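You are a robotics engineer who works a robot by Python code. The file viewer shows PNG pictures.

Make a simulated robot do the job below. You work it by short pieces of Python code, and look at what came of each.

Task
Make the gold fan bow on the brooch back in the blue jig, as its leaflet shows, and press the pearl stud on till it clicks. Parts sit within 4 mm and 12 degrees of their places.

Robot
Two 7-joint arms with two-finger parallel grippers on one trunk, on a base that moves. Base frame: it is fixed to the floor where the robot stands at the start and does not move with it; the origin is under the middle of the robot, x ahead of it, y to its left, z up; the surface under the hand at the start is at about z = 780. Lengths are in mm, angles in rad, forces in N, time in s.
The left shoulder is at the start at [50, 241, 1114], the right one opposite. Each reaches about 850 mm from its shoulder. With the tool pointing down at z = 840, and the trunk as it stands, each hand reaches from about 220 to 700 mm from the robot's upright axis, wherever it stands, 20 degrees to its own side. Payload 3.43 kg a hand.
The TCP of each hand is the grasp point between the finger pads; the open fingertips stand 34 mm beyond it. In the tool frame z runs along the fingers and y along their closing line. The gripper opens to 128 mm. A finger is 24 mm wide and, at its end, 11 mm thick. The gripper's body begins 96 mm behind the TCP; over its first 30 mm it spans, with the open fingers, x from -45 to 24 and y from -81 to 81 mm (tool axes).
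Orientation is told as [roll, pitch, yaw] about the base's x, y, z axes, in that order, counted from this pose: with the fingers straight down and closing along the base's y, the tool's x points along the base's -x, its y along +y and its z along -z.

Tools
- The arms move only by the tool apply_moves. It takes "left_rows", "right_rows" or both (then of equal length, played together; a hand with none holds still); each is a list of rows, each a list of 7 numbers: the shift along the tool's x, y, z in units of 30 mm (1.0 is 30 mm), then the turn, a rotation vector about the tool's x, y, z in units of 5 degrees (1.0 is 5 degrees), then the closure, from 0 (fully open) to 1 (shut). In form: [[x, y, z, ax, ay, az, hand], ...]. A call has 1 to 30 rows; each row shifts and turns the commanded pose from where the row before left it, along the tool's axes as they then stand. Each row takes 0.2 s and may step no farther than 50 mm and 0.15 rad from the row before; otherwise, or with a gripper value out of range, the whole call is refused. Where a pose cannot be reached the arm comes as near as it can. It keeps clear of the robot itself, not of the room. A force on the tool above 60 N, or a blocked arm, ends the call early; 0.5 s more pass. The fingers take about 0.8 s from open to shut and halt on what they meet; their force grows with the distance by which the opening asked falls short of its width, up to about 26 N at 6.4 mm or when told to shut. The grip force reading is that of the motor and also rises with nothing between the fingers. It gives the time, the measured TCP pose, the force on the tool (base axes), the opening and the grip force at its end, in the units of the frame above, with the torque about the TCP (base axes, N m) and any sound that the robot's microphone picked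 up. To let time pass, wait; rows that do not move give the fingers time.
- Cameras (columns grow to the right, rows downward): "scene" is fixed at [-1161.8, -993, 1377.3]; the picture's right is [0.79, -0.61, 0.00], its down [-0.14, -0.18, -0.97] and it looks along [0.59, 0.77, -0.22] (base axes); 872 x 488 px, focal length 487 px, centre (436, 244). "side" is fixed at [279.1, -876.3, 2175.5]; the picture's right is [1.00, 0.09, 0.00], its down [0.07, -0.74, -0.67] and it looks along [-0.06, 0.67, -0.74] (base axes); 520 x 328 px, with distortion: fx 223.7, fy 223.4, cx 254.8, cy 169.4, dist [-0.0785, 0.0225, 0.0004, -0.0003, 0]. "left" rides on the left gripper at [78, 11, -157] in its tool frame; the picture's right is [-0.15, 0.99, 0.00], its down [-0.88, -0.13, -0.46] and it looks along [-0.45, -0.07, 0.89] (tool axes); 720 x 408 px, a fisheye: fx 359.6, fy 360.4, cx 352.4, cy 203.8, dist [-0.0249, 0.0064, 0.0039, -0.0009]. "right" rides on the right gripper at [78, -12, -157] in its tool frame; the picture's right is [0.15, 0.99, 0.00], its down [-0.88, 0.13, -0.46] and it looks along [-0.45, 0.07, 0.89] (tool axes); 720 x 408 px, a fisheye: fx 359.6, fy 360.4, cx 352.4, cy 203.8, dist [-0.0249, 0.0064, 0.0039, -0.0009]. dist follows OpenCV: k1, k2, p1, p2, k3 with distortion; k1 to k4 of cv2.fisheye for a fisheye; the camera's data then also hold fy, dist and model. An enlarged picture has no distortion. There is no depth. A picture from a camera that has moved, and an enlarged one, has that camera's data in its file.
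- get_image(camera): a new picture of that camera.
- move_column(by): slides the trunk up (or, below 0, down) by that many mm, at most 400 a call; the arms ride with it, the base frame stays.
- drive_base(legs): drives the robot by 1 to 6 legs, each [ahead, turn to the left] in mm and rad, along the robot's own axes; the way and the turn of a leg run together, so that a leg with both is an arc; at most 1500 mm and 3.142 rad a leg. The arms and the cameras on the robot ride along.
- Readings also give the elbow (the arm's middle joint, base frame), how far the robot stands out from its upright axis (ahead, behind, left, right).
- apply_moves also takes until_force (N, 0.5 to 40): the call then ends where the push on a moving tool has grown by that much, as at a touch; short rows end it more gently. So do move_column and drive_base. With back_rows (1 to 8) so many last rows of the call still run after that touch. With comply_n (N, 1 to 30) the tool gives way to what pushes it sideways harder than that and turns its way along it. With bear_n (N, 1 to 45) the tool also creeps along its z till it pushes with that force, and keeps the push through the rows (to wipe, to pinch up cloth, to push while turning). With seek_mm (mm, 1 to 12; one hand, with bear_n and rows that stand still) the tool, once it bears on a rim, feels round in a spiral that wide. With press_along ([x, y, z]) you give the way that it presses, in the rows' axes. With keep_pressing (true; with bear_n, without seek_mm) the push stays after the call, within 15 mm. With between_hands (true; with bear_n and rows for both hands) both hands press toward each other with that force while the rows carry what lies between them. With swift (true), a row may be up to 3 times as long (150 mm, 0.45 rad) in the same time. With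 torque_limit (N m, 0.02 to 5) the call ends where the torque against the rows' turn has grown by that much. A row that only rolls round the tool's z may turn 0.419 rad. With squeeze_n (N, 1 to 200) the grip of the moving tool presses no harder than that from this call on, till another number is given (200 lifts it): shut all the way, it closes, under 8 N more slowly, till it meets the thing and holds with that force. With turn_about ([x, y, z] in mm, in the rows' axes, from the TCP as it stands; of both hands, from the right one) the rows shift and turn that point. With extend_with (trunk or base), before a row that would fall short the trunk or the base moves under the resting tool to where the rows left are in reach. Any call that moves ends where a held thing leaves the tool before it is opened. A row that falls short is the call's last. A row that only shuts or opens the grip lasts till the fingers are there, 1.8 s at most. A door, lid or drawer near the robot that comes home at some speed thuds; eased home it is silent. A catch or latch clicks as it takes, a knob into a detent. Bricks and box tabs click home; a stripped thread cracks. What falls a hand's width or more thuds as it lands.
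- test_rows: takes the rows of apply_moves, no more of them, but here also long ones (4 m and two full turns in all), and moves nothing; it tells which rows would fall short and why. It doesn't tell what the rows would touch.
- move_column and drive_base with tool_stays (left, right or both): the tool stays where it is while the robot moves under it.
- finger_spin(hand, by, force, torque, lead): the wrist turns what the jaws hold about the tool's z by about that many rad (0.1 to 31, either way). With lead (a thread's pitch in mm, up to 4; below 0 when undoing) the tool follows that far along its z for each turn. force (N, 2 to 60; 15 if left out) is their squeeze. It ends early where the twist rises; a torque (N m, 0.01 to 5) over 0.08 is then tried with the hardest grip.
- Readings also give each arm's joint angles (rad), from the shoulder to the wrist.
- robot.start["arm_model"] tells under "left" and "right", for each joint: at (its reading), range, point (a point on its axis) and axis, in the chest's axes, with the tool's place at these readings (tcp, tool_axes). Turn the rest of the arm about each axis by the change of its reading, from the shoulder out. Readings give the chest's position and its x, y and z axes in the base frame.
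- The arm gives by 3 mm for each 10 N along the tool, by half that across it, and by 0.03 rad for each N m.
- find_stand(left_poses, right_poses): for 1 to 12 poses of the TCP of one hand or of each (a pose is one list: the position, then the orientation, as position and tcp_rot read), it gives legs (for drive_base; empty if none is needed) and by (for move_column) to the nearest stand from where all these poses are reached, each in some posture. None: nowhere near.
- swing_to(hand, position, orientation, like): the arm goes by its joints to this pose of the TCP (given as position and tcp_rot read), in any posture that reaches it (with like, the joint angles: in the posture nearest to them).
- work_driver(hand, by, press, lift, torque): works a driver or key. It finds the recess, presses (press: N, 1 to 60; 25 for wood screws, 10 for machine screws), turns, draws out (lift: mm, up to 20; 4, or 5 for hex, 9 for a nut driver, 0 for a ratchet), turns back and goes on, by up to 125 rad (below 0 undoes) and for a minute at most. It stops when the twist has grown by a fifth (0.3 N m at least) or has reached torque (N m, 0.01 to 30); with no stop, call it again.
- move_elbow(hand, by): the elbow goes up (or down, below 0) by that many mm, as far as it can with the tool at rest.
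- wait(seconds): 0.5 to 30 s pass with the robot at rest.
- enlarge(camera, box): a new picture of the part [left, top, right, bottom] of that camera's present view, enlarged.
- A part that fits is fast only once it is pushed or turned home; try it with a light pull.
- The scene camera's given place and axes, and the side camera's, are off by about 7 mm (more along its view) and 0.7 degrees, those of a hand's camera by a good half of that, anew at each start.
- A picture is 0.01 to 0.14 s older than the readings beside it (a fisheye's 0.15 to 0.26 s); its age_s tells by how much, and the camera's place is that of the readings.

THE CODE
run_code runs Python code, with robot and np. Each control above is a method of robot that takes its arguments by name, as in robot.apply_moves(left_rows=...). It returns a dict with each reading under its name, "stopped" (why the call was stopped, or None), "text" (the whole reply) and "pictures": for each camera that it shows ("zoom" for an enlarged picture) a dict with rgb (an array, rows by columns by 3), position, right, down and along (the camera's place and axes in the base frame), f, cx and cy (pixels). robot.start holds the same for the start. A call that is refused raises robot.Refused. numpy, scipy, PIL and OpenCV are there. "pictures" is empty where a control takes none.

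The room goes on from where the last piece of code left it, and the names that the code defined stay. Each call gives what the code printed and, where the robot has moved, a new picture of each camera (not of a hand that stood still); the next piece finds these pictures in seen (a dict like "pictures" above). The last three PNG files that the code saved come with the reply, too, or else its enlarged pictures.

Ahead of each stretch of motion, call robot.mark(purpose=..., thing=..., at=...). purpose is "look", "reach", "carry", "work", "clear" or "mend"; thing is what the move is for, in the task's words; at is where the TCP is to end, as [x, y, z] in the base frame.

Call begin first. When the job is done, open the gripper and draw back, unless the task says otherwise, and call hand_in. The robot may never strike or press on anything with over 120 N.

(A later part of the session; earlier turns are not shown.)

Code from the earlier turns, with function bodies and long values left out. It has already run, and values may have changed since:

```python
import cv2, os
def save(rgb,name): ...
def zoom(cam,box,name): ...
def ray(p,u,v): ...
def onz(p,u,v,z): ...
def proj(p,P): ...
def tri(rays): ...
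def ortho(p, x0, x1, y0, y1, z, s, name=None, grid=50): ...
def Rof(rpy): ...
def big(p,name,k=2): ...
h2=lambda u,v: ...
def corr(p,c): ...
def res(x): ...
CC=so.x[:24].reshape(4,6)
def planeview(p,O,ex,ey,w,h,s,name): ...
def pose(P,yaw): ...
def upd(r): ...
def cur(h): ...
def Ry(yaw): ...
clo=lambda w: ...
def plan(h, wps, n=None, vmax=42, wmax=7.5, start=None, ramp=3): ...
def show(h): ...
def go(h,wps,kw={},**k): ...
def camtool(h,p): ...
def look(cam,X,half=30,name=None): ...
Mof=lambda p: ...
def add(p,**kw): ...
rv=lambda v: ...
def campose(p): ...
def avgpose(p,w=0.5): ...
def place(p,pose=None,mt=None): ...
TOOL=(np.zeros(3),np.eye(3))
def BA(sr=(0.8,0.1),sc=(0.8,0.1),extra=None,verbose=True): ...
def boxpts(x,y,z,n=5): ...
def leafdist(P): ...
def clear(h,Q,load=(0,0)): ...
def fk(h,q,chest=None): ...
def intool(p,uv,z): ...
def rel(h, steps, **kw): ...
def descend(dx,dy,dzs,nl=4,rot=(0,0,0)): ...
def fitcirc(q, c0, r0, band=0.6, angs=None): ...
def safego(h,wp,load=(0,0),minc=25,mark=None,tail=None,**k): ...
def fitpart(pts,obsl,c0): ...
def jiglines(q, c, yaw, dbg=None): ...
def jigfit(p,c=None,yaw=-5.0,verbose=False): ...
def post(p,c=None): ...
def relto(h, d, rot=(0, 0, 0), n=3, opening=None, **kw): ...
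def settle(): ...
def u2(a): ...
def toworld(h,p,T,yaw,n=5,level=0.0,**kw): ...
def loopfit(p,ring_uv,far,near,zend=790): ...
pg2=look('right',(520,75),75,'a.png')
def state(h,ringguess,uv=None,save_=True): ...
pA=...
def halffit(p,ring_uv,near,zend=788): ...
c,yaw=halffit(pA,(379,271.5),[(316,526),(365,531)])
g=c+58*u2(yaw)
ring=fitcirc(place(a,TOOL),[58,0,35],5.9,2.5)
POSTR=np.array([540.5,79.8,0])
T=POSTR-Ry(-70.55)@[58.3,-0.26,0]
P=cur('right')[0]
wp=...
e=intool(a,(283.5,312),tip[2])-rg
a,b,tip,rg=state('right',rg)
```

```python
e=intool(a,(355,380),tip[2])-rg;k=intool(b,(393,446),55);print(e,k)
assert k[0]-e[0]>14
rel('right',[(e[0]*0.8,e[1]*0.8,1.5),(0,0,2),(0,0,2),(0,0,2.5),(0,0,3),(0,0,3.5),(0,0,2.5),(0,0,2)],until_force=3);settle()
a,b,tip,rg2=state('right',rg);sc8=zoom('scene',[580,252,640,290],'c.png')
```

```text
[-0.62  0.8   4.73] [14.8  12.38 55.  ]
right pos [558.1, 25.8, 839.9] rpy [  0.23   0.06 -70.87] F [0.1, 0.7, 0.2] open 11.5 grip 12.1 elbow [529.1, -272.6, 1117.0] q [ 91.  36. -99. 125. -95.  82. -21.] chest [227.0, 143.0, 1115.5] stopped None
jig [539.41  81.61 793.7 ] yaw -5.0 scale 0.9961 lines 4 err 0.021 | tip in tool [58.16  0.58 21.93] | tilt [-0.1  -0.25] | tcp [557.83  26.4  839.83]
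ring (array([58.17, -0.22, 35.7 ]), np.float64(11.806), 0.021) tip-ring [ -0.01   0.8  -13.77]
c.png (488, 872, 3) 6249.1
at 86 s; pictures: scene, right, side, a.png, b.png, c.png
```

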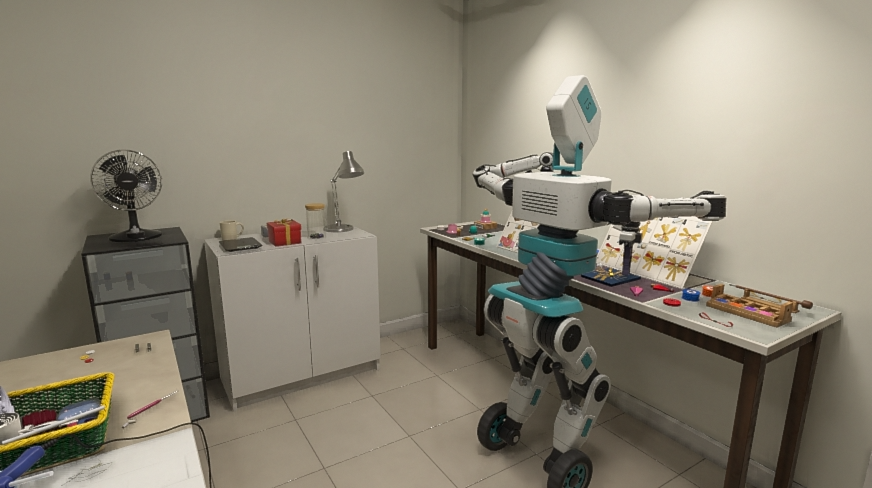

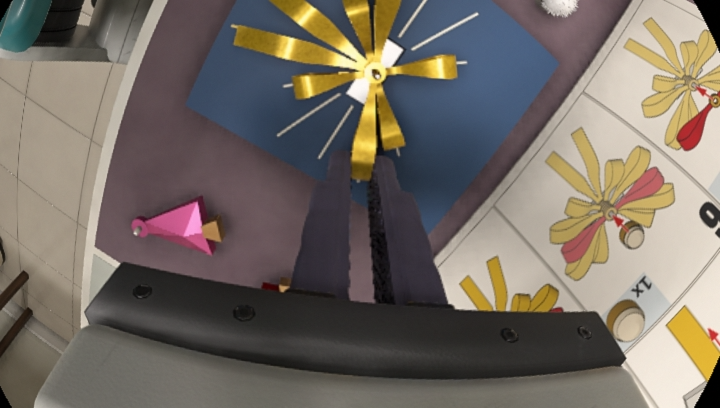

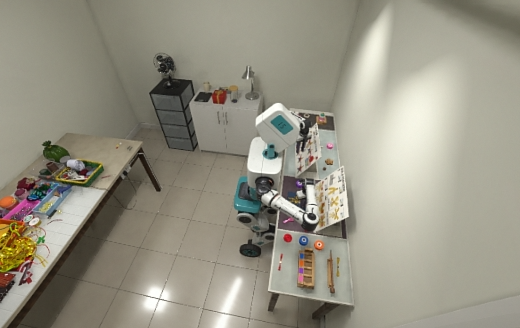

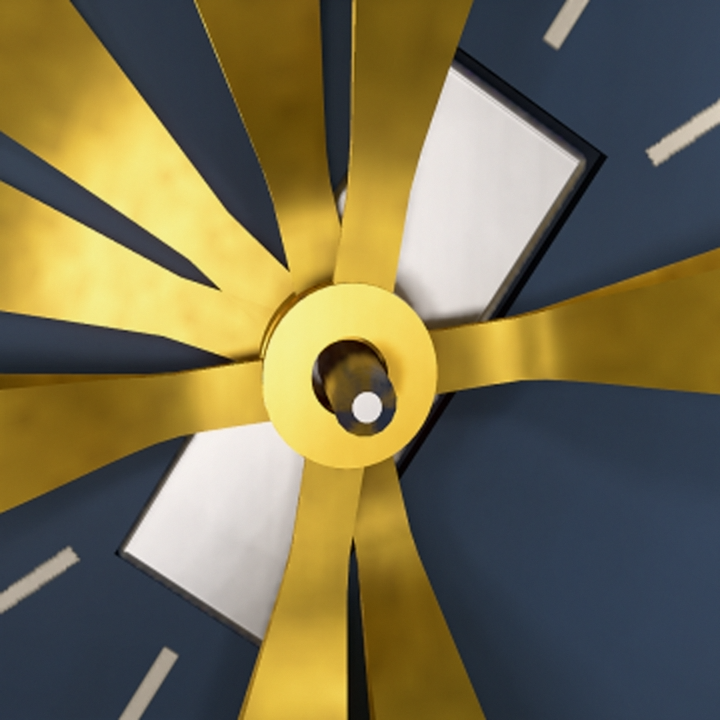

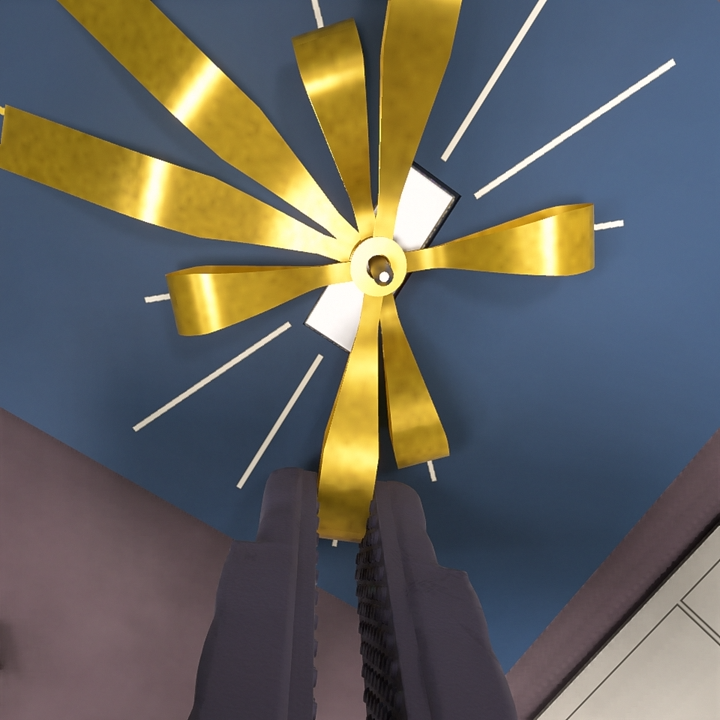

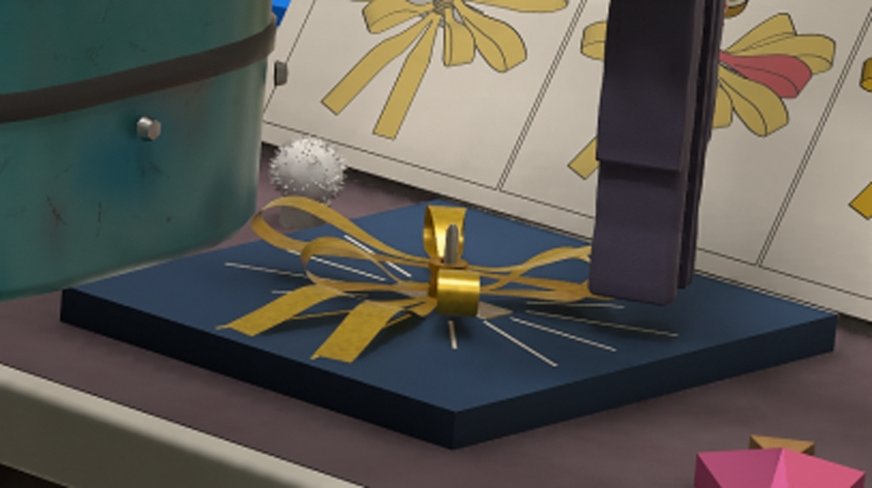

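```python
w1=corr(zoom('scene',[610,380,872,488],'a.png'),CC[2])
ortho(w1,700,1000,-700,100,0,1.1,'b.png',50)
q=place(pg2);ortho(q,670,860,-480,-310,780.5,5,'c.png',10)
print('rod',onz(q,45,715,816),onz(q,110,715,816),onz(q,88,370,816),onz(q,146,370,816))
print('loop',onz(q,305,367,782.4),onz(q,204,663,787),onz(q,263,667,787))
```

```text
a.png (488, 872, 3) 1619.6
rod [ 702.7  -441.13  816.  ] [ 715.65 -442.6   816.  ] [ 708.44 -378.55  816.  ] [ 718.42 -379.69  816.  ]
loop [ 762.23 -385.44  782.4 ] [ 745.84 -443.94  787.  ] [ 759.07 -446.37  787.  ]
at 86 s; pictures: a.png, b.png, c.png
```

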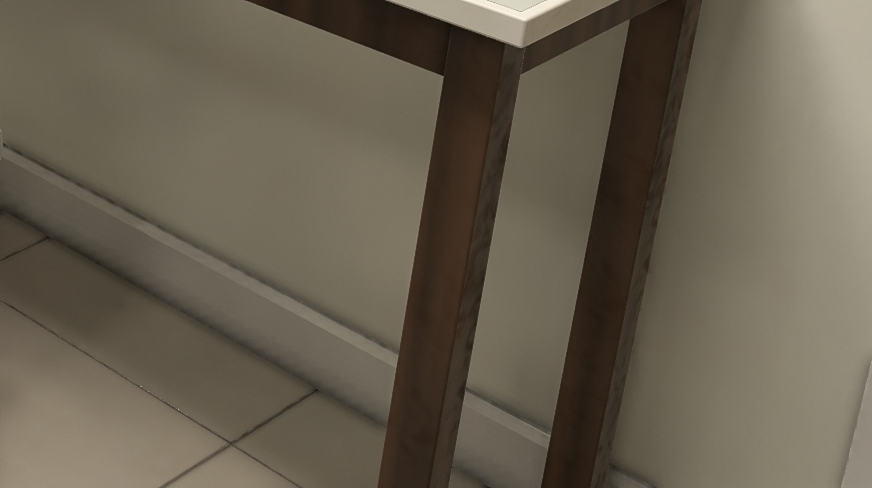

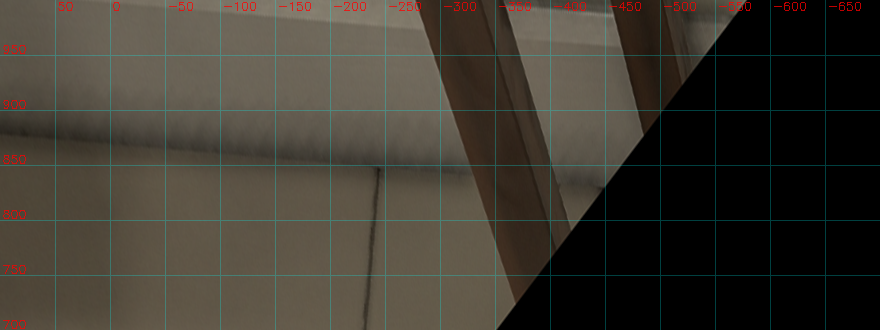

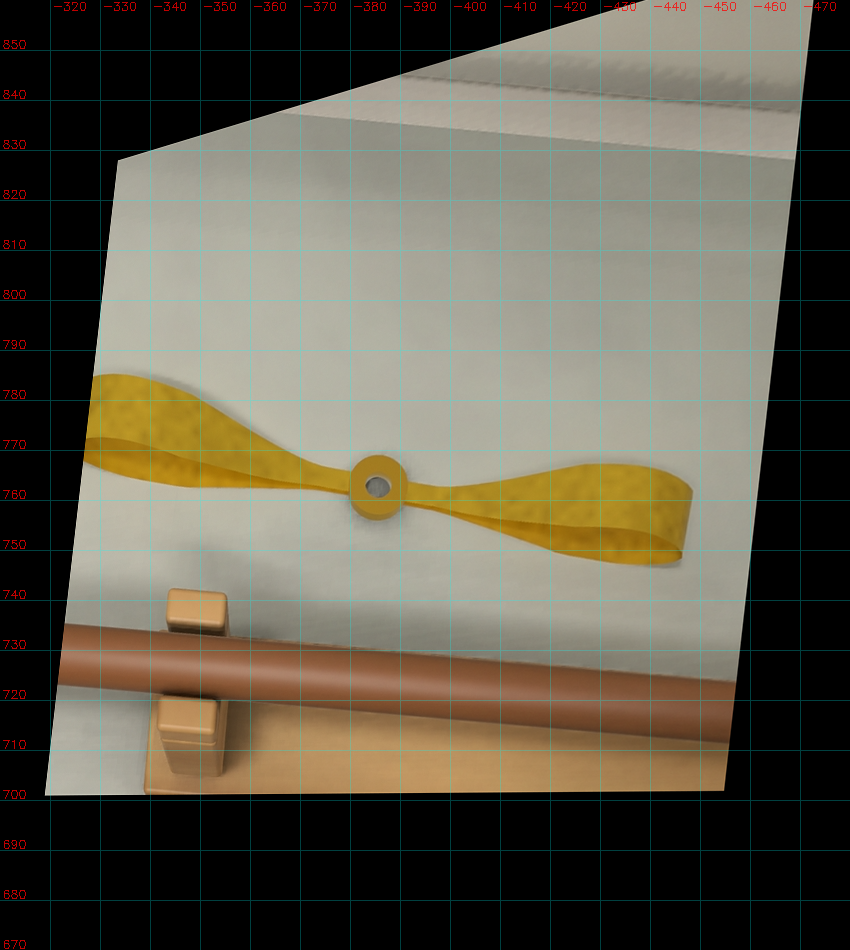

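```python
def overlay(h,cam,ci,name,half=30,k=1):
    P,R=cur(h);p=corr(look(cam,P+R@[0,0,-130],half),CC[ci]);im=cv2.resize(p['rgb'],None,fx=k,fy=k,interpolation=cv2.INTER_CUBIC)
    for z in(-96,-126,-170):
        uv=proj(p,P+np.array([[24,81,z],[24,-81,z],[-24,-81,z],[-24,81,z]])@R.T)*k;cv2.polylines(im,[uv.astype(np.int32)],True,(0,255,0),1)
    save(im,name)
overlay('right','scene',2,'a.png',28);overlay('left','side',3,'b.png',20,2);overlay('right','side',3,'c.png',22,2)
print(onz(w1,316,390,0),onz(w1,49,237,0))
o,d=ray(w1,316,321);print(o,d)
```

```text
[ 844.92 -243.8     0.  ] [881.95 157.69   0.  ]
[-1153.44  -988.05  1379.09] [ 0.8   0.3  -0.52]
at 86 s; pictures: a.png, b.png, c.png
```

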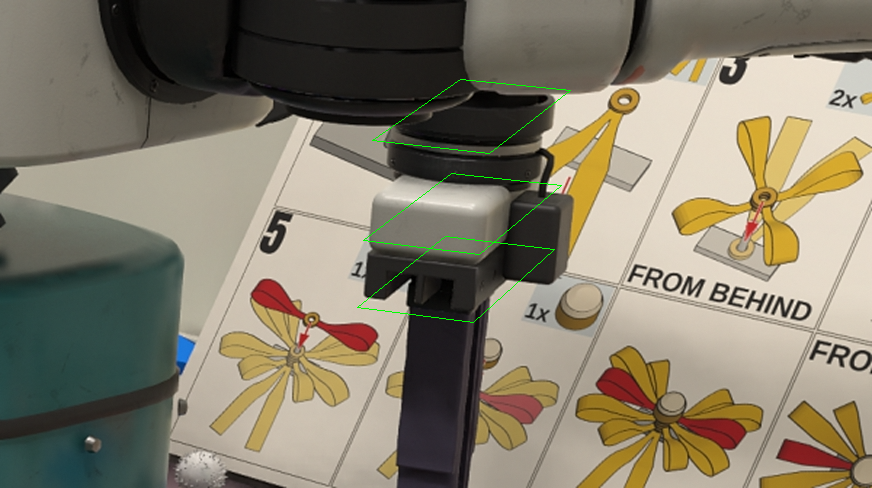

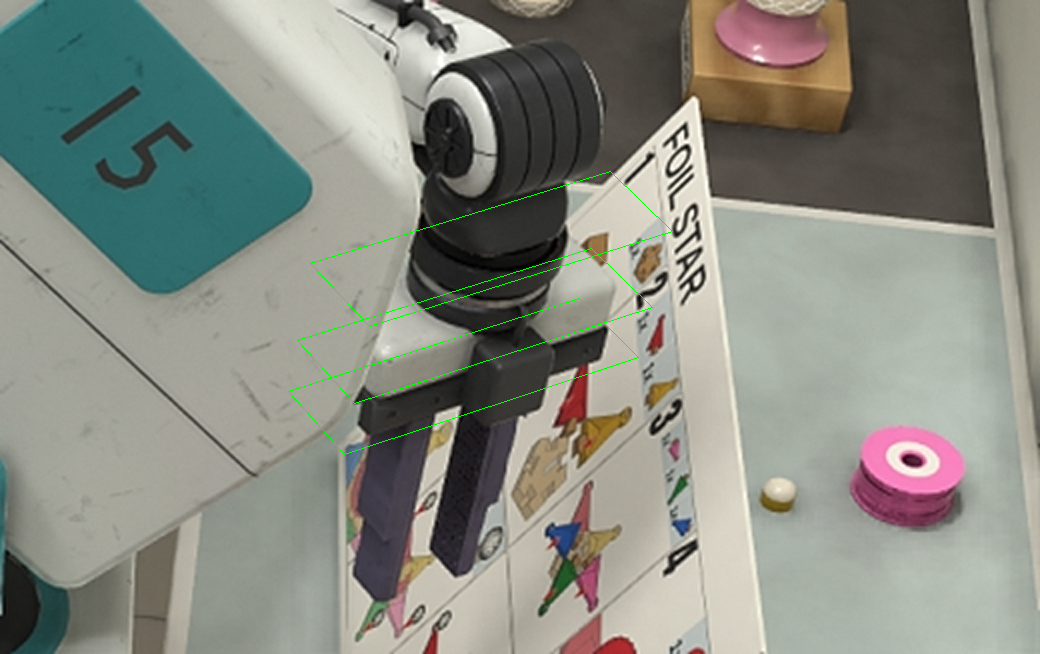

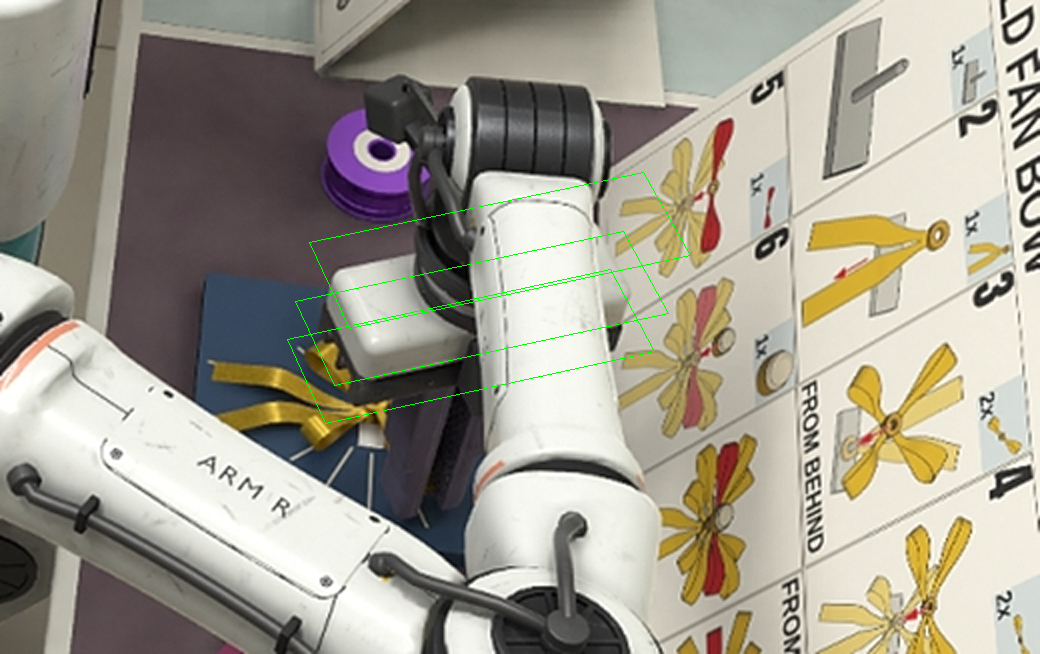

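```python
robot.mark(purpose='clear',thing='first long gold loop',at=[559,23,880])
rel('right',[(0,0.3,0.8,0,0,0,20),(0,0,0)])
g=np.array([762.2,-385.4,0])+58*u2(-99.5);P=cur('right')[0]+1.0*u2(-70.8)
wp=[(P[0],P[1],878,-70.8,None),(570,-70,930,-75,None),(630,-310,940,-90,None),(g[0]-18,g[1]+6,915,-99.5,None),(g[0],g[1],885,-99.5,None),(g[0],g[1],860,-99.5,None)]
if safego('right',wp,mark=('reach','second long gold loop',[g[0],g[1],818]),tail=43,vmax=46):
    settle();pA=look('right',(365,115),115,'a.png')
    sc8=zoom('scene',[580,252,640,290],'c.png');sd=robot.enlarge(camera='side',box=[284,186,314,212])['pictures']['zoom'];ortho(corr(sd,CC[3]),440,620,-10,175,800,4,'b.png',0)
```

```text
right pos [559.4, 25.4, 838.5] rpy [  0.23   0.06 -70.87] F [1.0, 0.1, -0.7] open 20.2 grip 0.2 elbow [529.1, -273.6, 1117.9] q [ 91.  36. -99. 125. -95.  82. -21.] chest [227.0, 143.0, 1115.5] stopped None
16 [ 59.  73.  82.  82.  76.  67.  62.  69.  94. 112. 106. 115. 137. 149. 149. 148.] every row is in reach
right pos [753.2, -442.7, 861.4] rpy [ -0.11  -0.06 -99.58] F [-0.1, -0.5, -0.1] open 20.2 grip 0.0 elbow [472.7, -336.0, 1108.8] q [ 89.  51. -93.  36. -88.  87. -97.] chest [226.5, 142.0, 1114.9] stopped None
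c.png (488, 872, 3) 6249.1
at 91 s; pictures: scene, right, side, a.png, c.png, b.png
```

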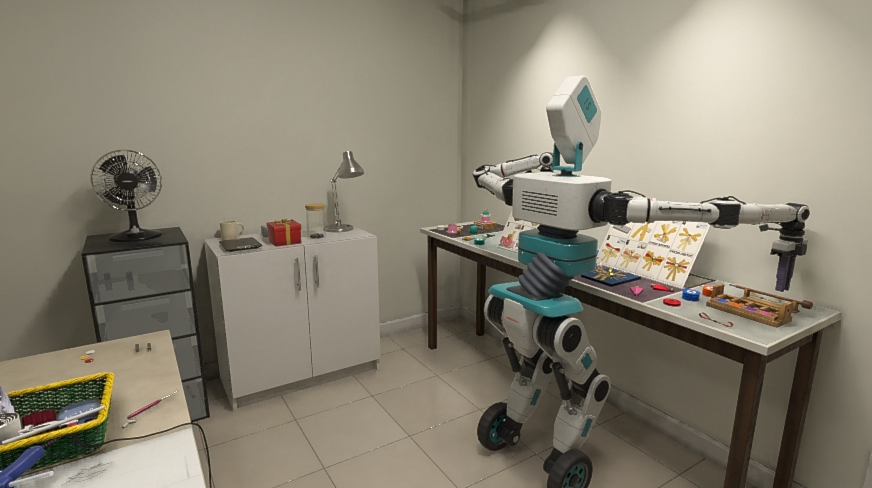

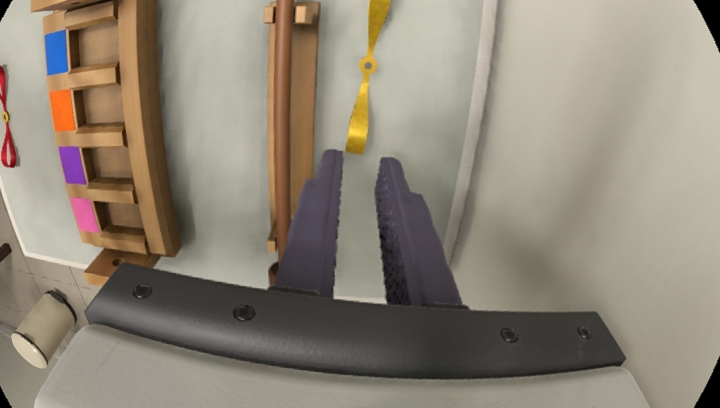

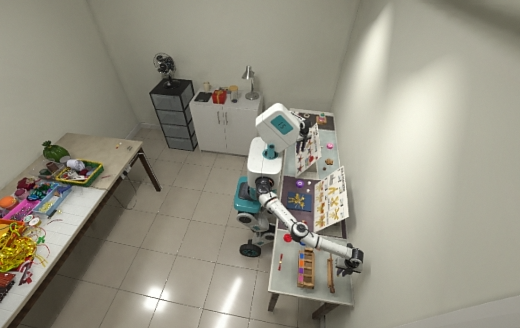

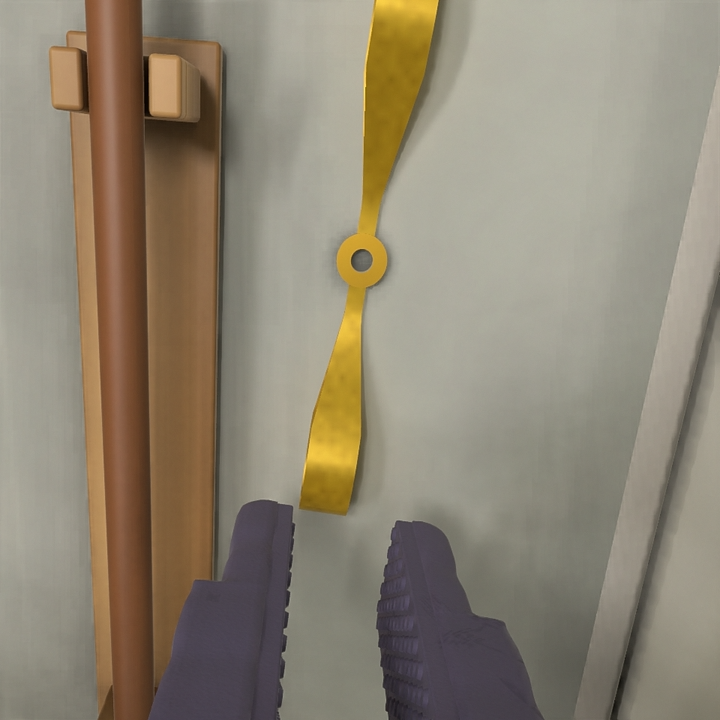

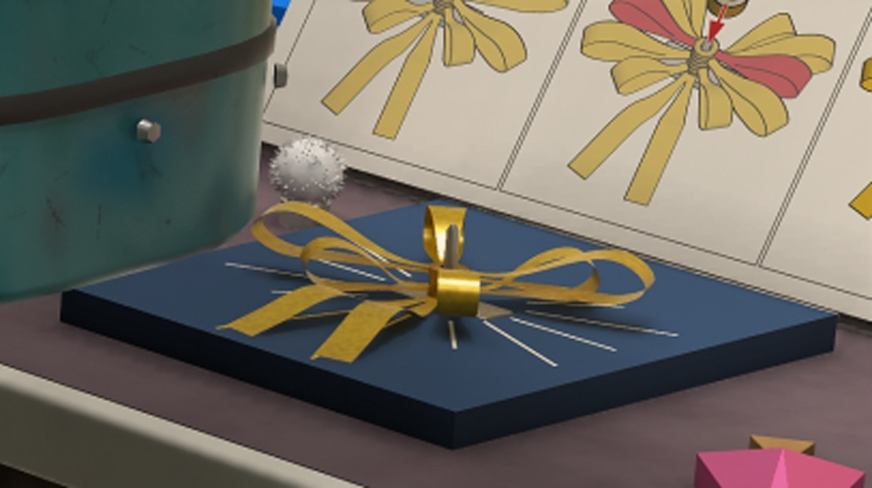

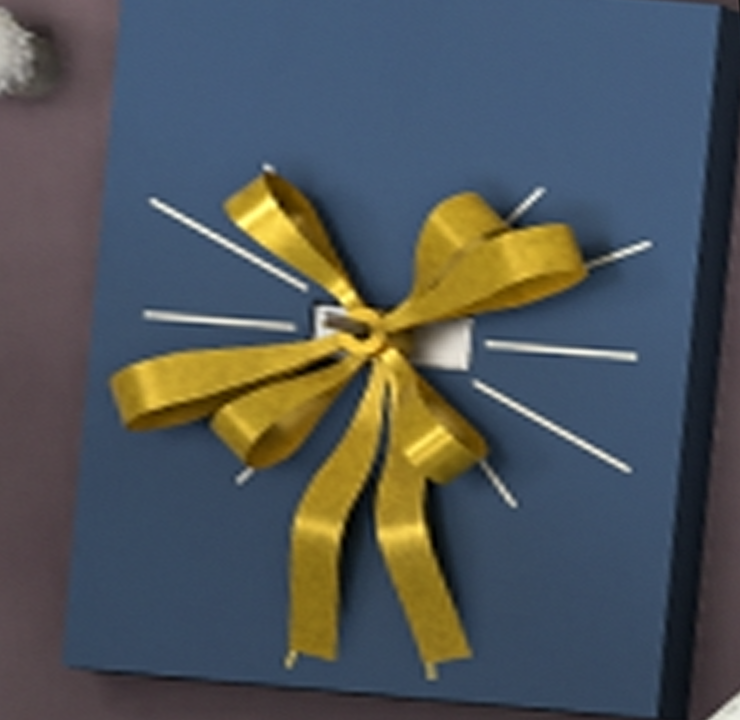

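```python
c,yaw=halffit(pA,(362,260.5),[(299,509),(348,514.5)])
g=c+58*u2(yaw);k=onz(place(pA),214,560,786);print(Ry(yaw).T@(k-g))
assert abs(yaw+100)<3 and (Ry(yaw).T@(k-g))[1]<-24
g=g+Ry(yaw)@[0,0.7,0]
toworld('right',pA,(g[0],g[1],819),yaw,n=7)
rel('right',[(0,0,0,0,0,0,0)],squeeze_n=12)
pB=look('right',(365,115),115,'a.png');a=look('right',(375,75),32,'b.png')
ring=fitcirc(place(a,TOOL),[58,0,36],5.9,2.5);print(ring)
```

```text
ring (array([ 760.36, -385.51,  782.4 ]), np.float64(11.718), 0.028) yaw -99.47132333639622 len 59.8214468833065 ring in tool [58.16 -2.4  78.86]
[-19.93 -26.53  -3.6 ]
right pos [750.6, -442.2, 820.4] rpy [  0.06  -0.23 -99.58] F [0.2, -0.4, -1.7] open 20.2 grip 0.1 elbow [470.9, -336.2, 1091.0] q [ 84.  51. -92.  36. -87.  83. -97.] chest [226.5, 142.0, 1114.9] stopped None
right pos [750.6, -442.3, 820.5] rpy [  0.06  -0.23 -99.58] F [0.8, -0.7, 0.3] open 11.3 grip 10.3 elbow [470.9, -336.2, 1091.0] q [ 84.  51. -92.  36. -87.  83. -97.] chest [226.5, 142.1, 1114.9] stopped None
(array([58.01,  0.34, 36.  ]), np.float64(11.732), 0.011)
at 94 s; pictures: scene, right, side, a.png, b.png
```

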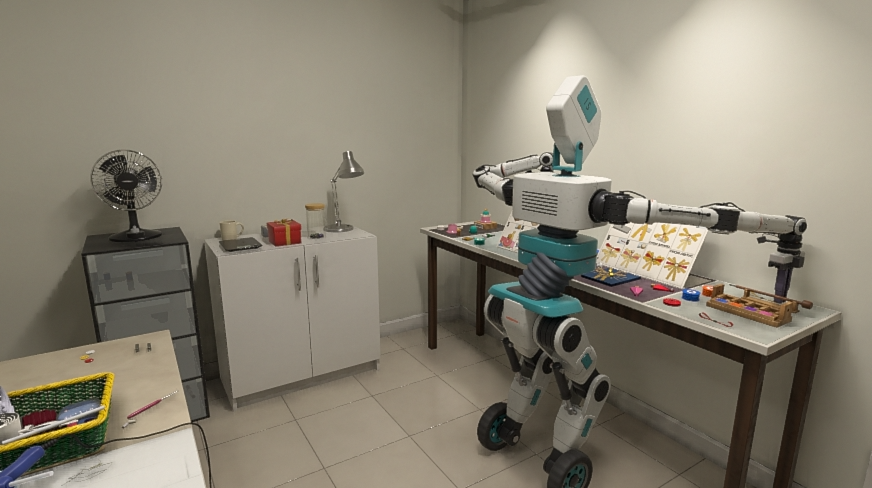

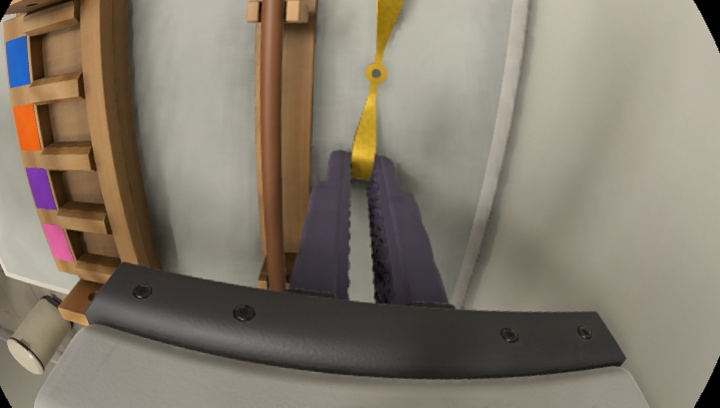

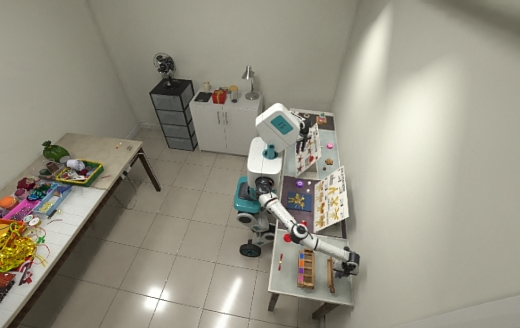

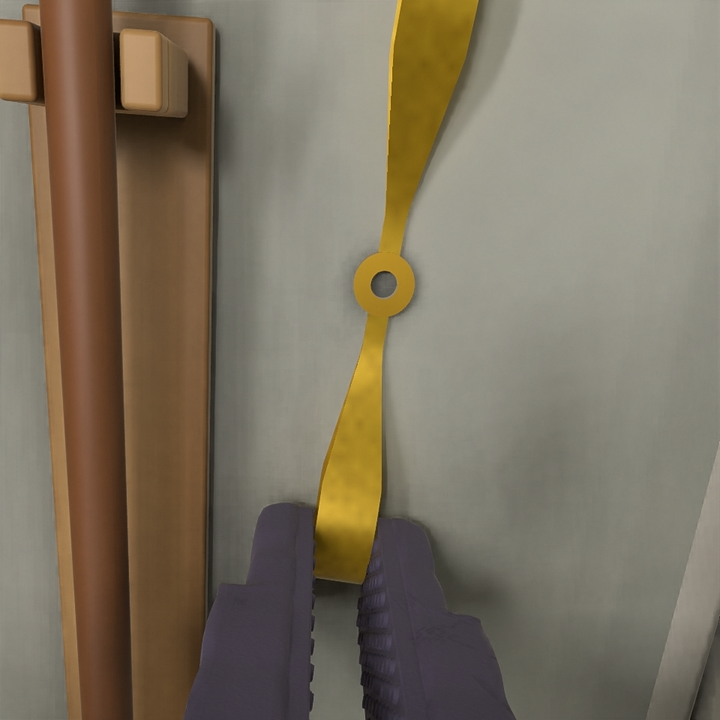

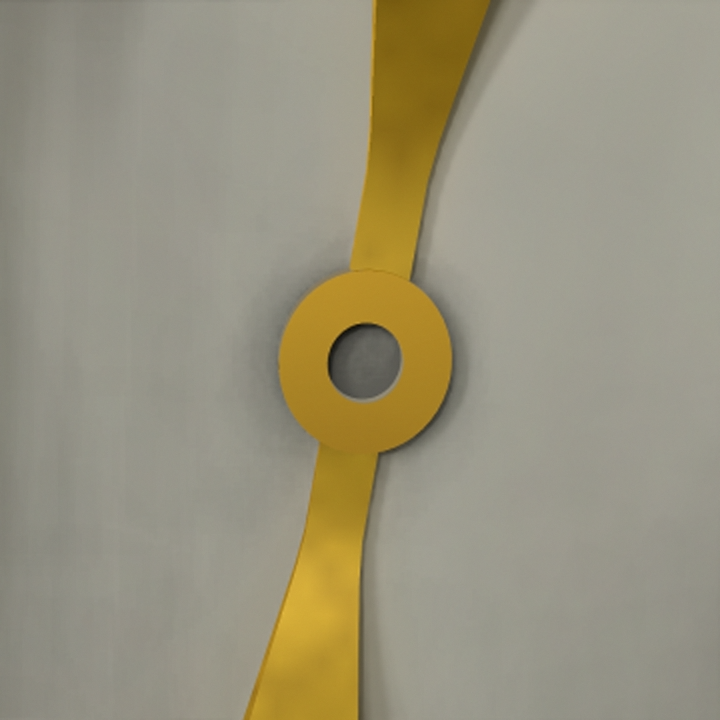

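```python
POSTR=np.array([539.8,81.2,0]);T=POSTR-Ry(-119.3)@[58,0.3,0];print(T);P=cur('right')[0]
wp=[(P[0],P[1],880,-99.5,None),(720,-432,925,-100,None),(600,-320,945,-105,None),(525,-100,940,-114,None),(T[0],T[1]-10,918,-119.3,None),(T[0],T[1],895,-119.3,None),(T[0],T[1],870,-119.3,None)]
if safego('right',wp,(0,118),mark=('carry','second long gold loop',[T[0],T[1],843]),tail=30):
    settle();a,b,tip,rg=state('right',[57.9,0.3,37.2]);sc8=zoom('scene',[580,252,640,290],'c.png')
```

```text
[511.15  30.77   0.  ]
19 [148. 148. 149. 139. 118.  97.  76.  57.  54.  67.  79.  88.  96. 102. 105. 106. 100.  87.  80.] every row is in reach
right pos [507.7, 29.9, 867.4] rpy [   0.06   -0.11 -119.18] F [0.0, -0.7, 0.6] open 11.2 grip 10.2 elbow [528.7, -264.9, 1139.6] q [ 96.  34. -98. 135. -90.  83.  37.] chest [226.5, 142.2, 1114.4] stopped None
jig [540.58  81.44 793.74] yaw -4.95 scale 0.9967 lines 4 err 0.01 | tip in tool [61.02  3.73 49.41] | tilt [-0.06 -0.1 ] | tcp [507.48  29.98 867.38]
ring (array([57.92,  0.39, 37.2 ]), np.float64(11.786), 0.014) tip-ring [ 3.1   3.34 12.21]
c.png (488, 872, 3) 6249.1
at 99 s; pictures: scene, right, side, a.png, b.png, c.png
```

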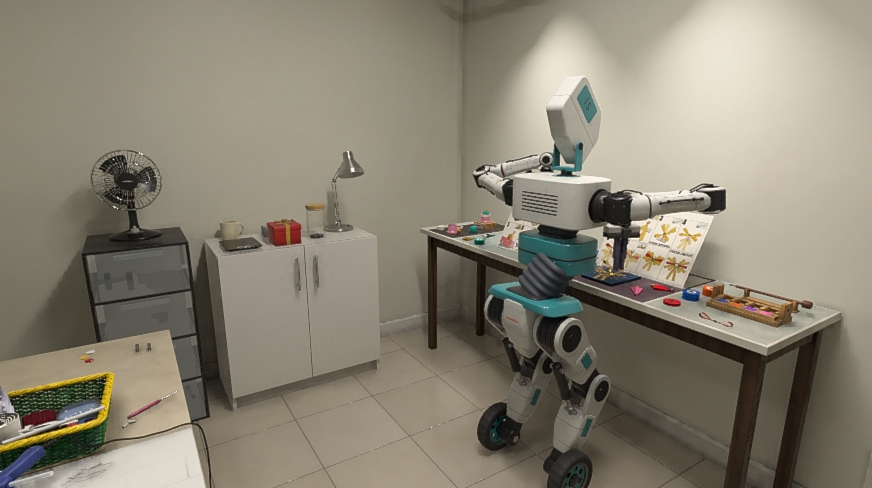

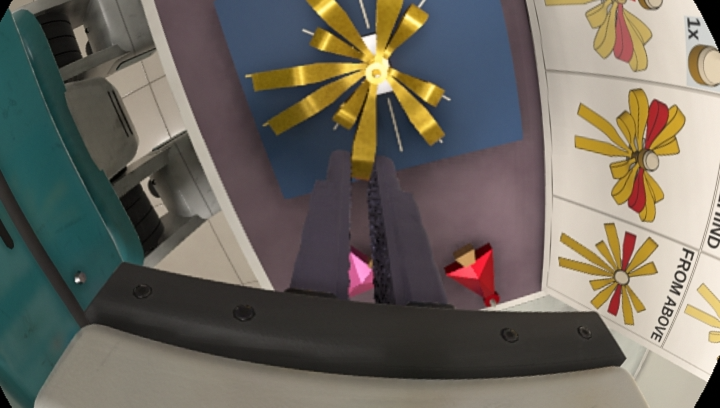

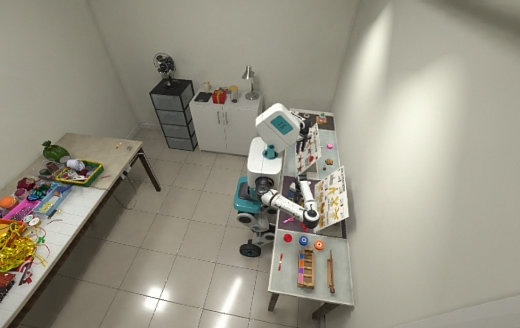

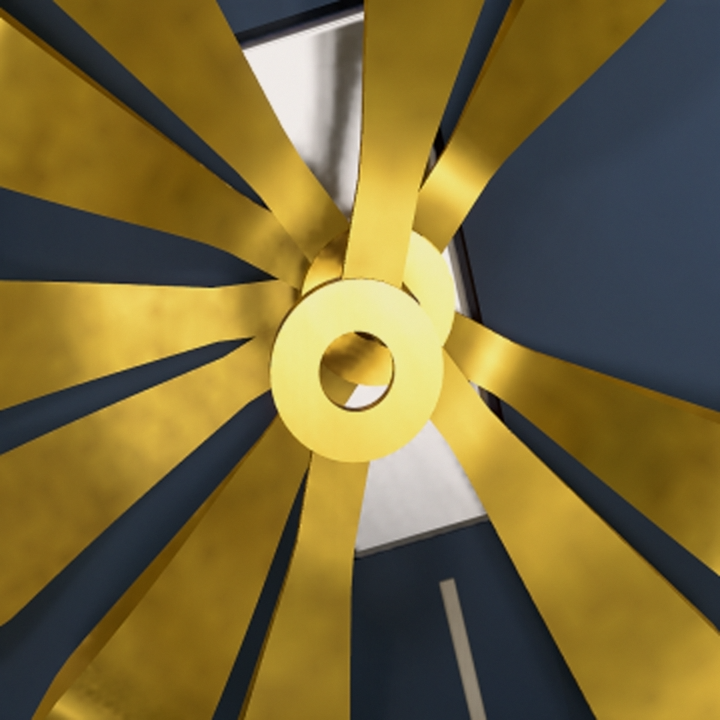

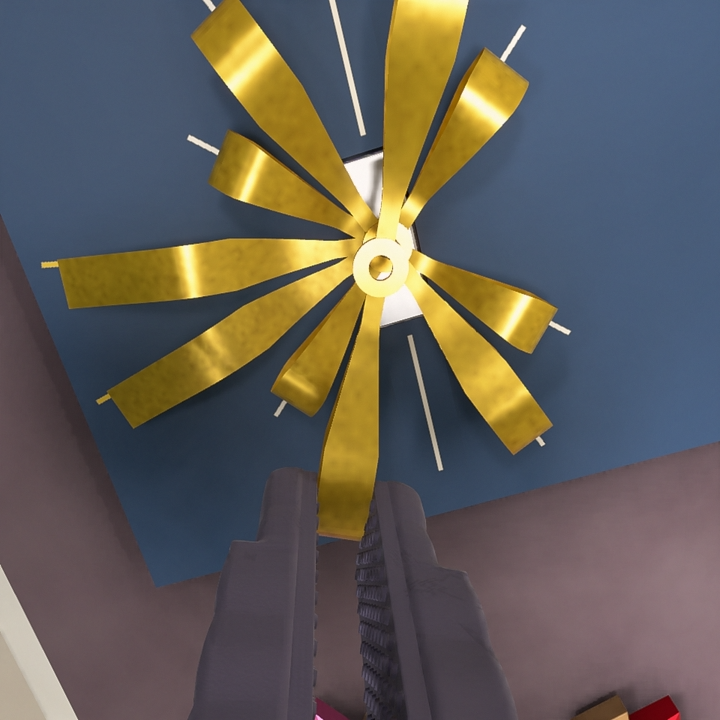

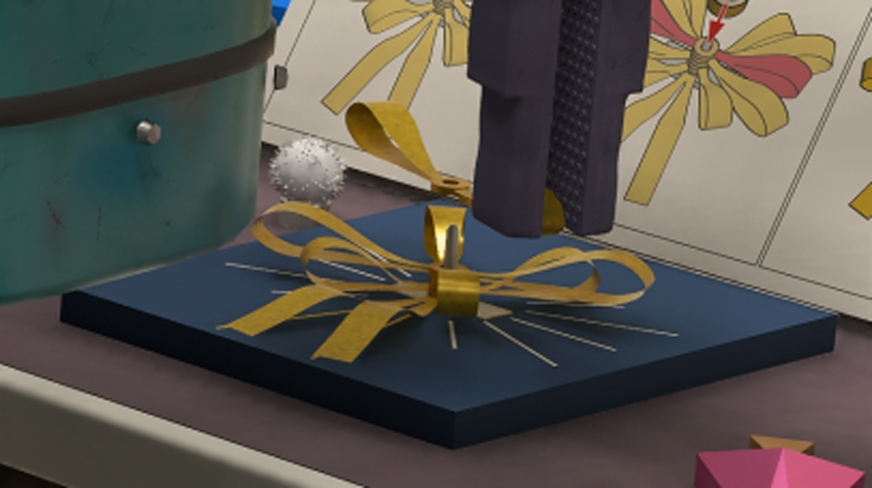

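```python
relto('right',(2.7,3.4,8.2),n=3);settle();a,b,tip,rg=state('right',rg)
```

```text
right pos [514.0, 30.2, 860.1] rpy [   0.11    0.   -119.29] F [-0.9, -0.6, -0.3] open 11.2 grip 10.2 elbow [531.6, -266.3, 1133.4] q [ 95.  34. -99. 134. -91.  83.  37.] chest [226.5, 142.1, 1114.4] stopped None
jig [541.26  80.8  794.28] yaw -5.0 scale 0.999 lines 4 err 0.013 | tip in tool [57.16 -0.45 41.62] | tilt [-0.05 -0.15] | tcp [513.63  30.72 860.15]
ring (array([57.93,  0.4 , 37.2 ]), np.float64(11.79), 0.014) tip-ring [-0.77 -0.85  4.42]
at 100 s; pictures: scene, right, side, a.png, b.png
```

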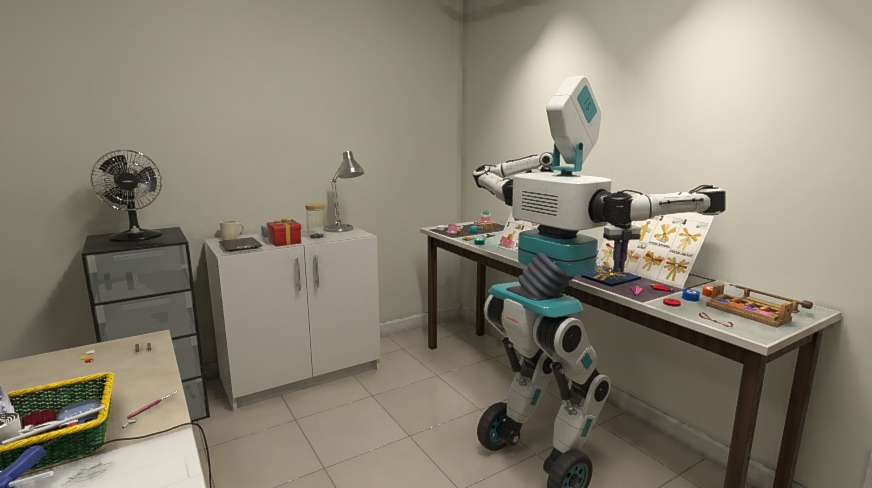

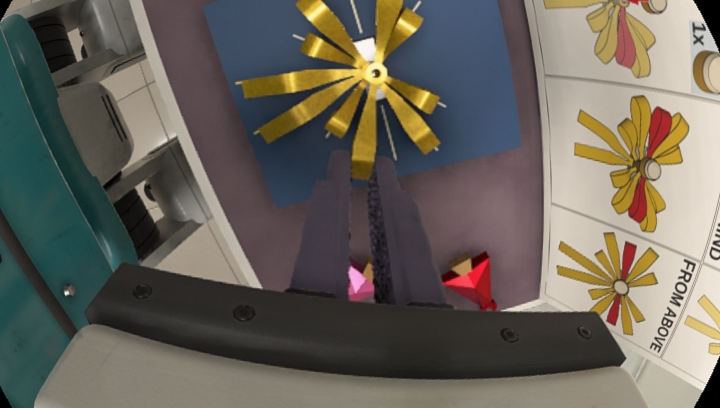

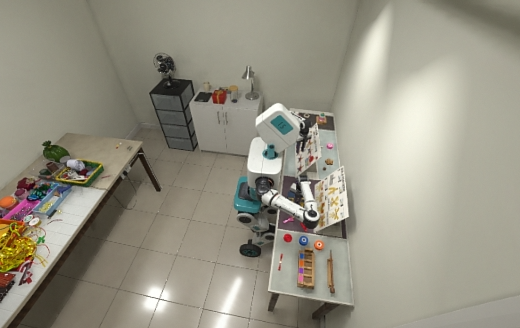

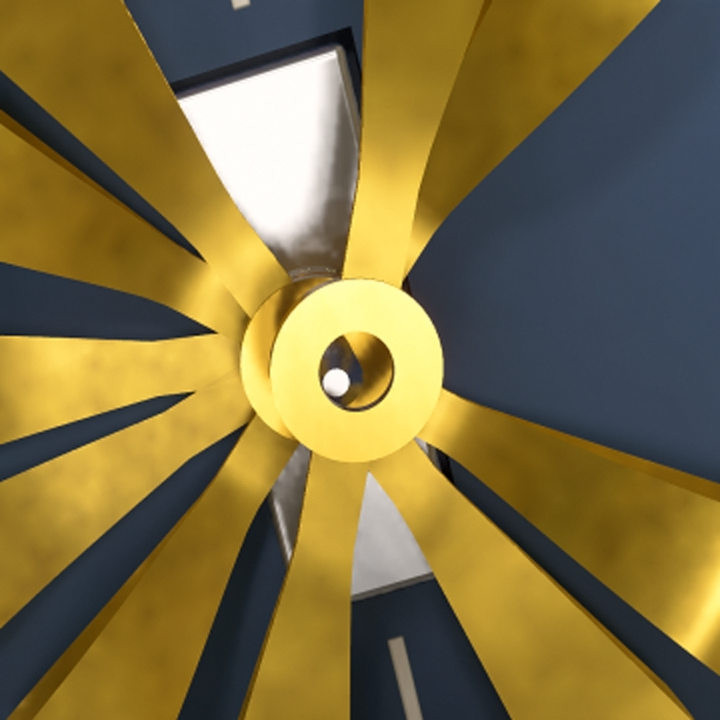

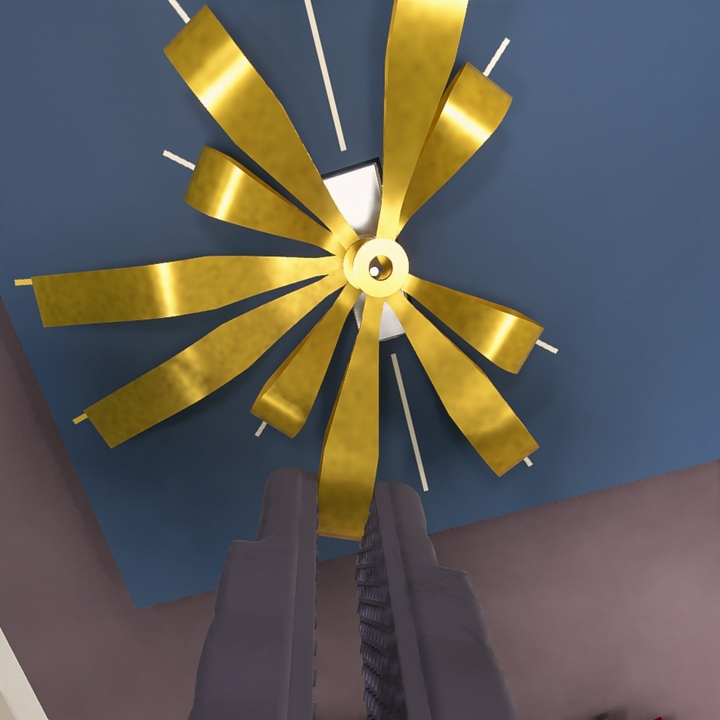

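```python
e=intool(a,(336,382),tip[2])-rg;print(e)
relto('right',(e[0]*0.9,e[1]*0.9,1.2),n=1);settle();a,b,tip,rg=state('right',rg)
```

```text
[-1.34 -0.93  4.42]
right pos [513.5, 29.5, 858.2] rpy [   0.11    0.   -119.18] F [0.2, 0.0, 0.3] open 11.2 grip 10.2 elbow [532.9, -266.8, 1133.9] q [ 95.  34. -99. 134. -92.  83.  37.] chest [226.5, 142.0, 1114.4] stopped None
jig [540.95  80.7  793.5 ] yaw -4.99 scale 0.9955 lines 4 err 0.012 | tip in tool [58.2  -0.31 40.71] | tilt [-0.01 -0.11] | tcp [512.74  29.78 858.49]
ring (array([57.94,  0.37, 37.2 ]), np.float64(11.786), 0.011) tip-ring [ 0.25 -0.69  3.51]
at 101 s; pictures: scene, side, a.png, b.png
```

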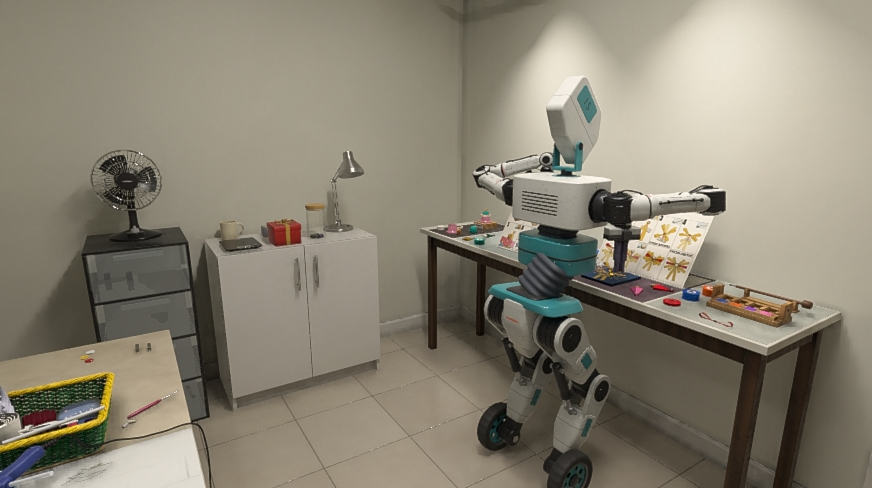

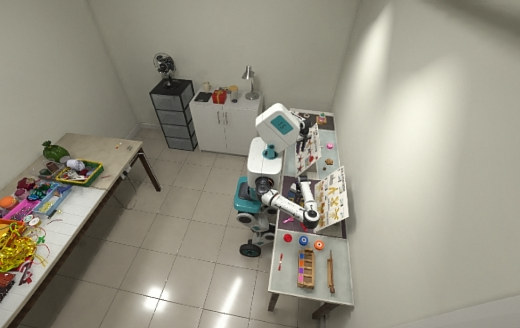

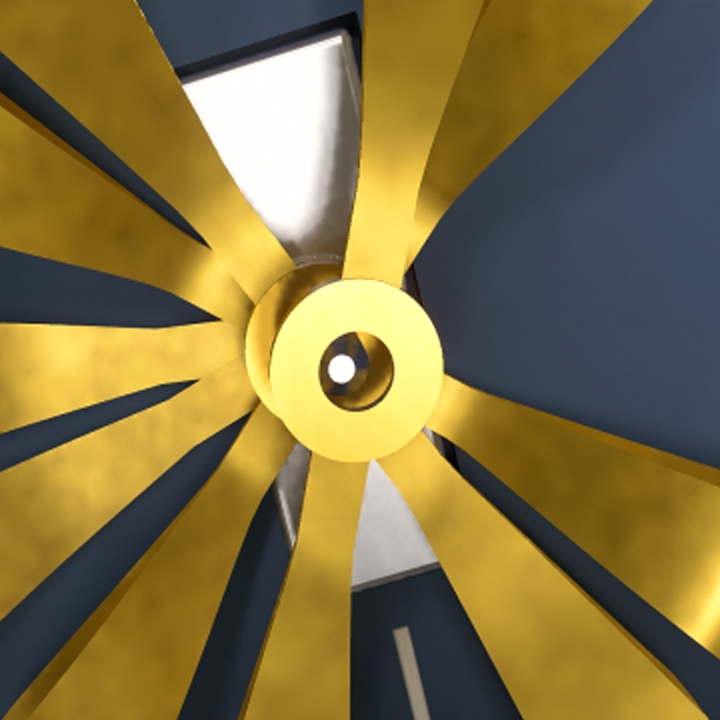

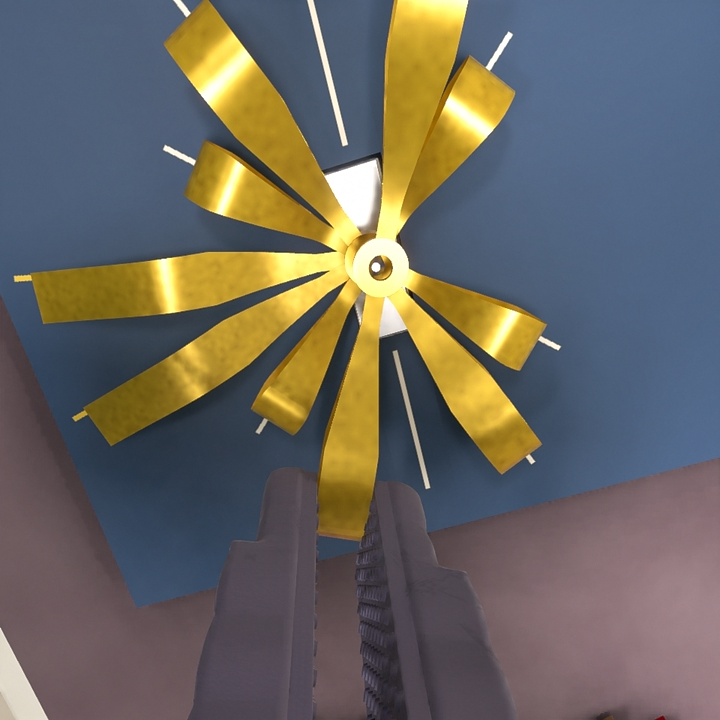

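```python
e=intool(a,(342,369),tip[2])-rg;k=intool(b,(296,435),53);print(e,k)
rel('right',[(e[0]*0.7,e[1],1.2),(0,0,1.8),(0,0,2),(0,0,2.5),(0,0,3),(0,0,3),(0,0,2.2)],until_force=3);settle()
a,b,tip,rg2=state('right',rg);sc8=zoom('scene',[580,252,640,290],'c.png')
```

```text
[-0.34 -0.72  3.51] [ 14.65 -12.33  53.  ]
right pos [511.7, 29.4, 843.3] rpy [   0.11    0.   -119.18] F [0.0, 0.7, -0.3] open 11.2 grip 10.6 elbow [531.9, -266.9, 1131.1] q [  94.   34. -102.  134.  -95.   81.   37.] chest [227.0, 143.2, 1116.2] stopped None
jig [540.37  80.63 793.46] yaw -5.06 scale 0.995 lines 3 err 0.014 | tip in tool [58.68  0.19 25.34] | tilt [-0.01 -0.11] | tcp [511.53  29.52 843.09]
ring (array([57.94,  0.36, 37.2 ]), np.float64(11.793), 0.016) tip-ring [  0.74  -0.17 -11.86]
c.png (488, 872, 3) 6249.1
at 103 s; pictures: scene, right, side, a.png, b.png, c.png
```

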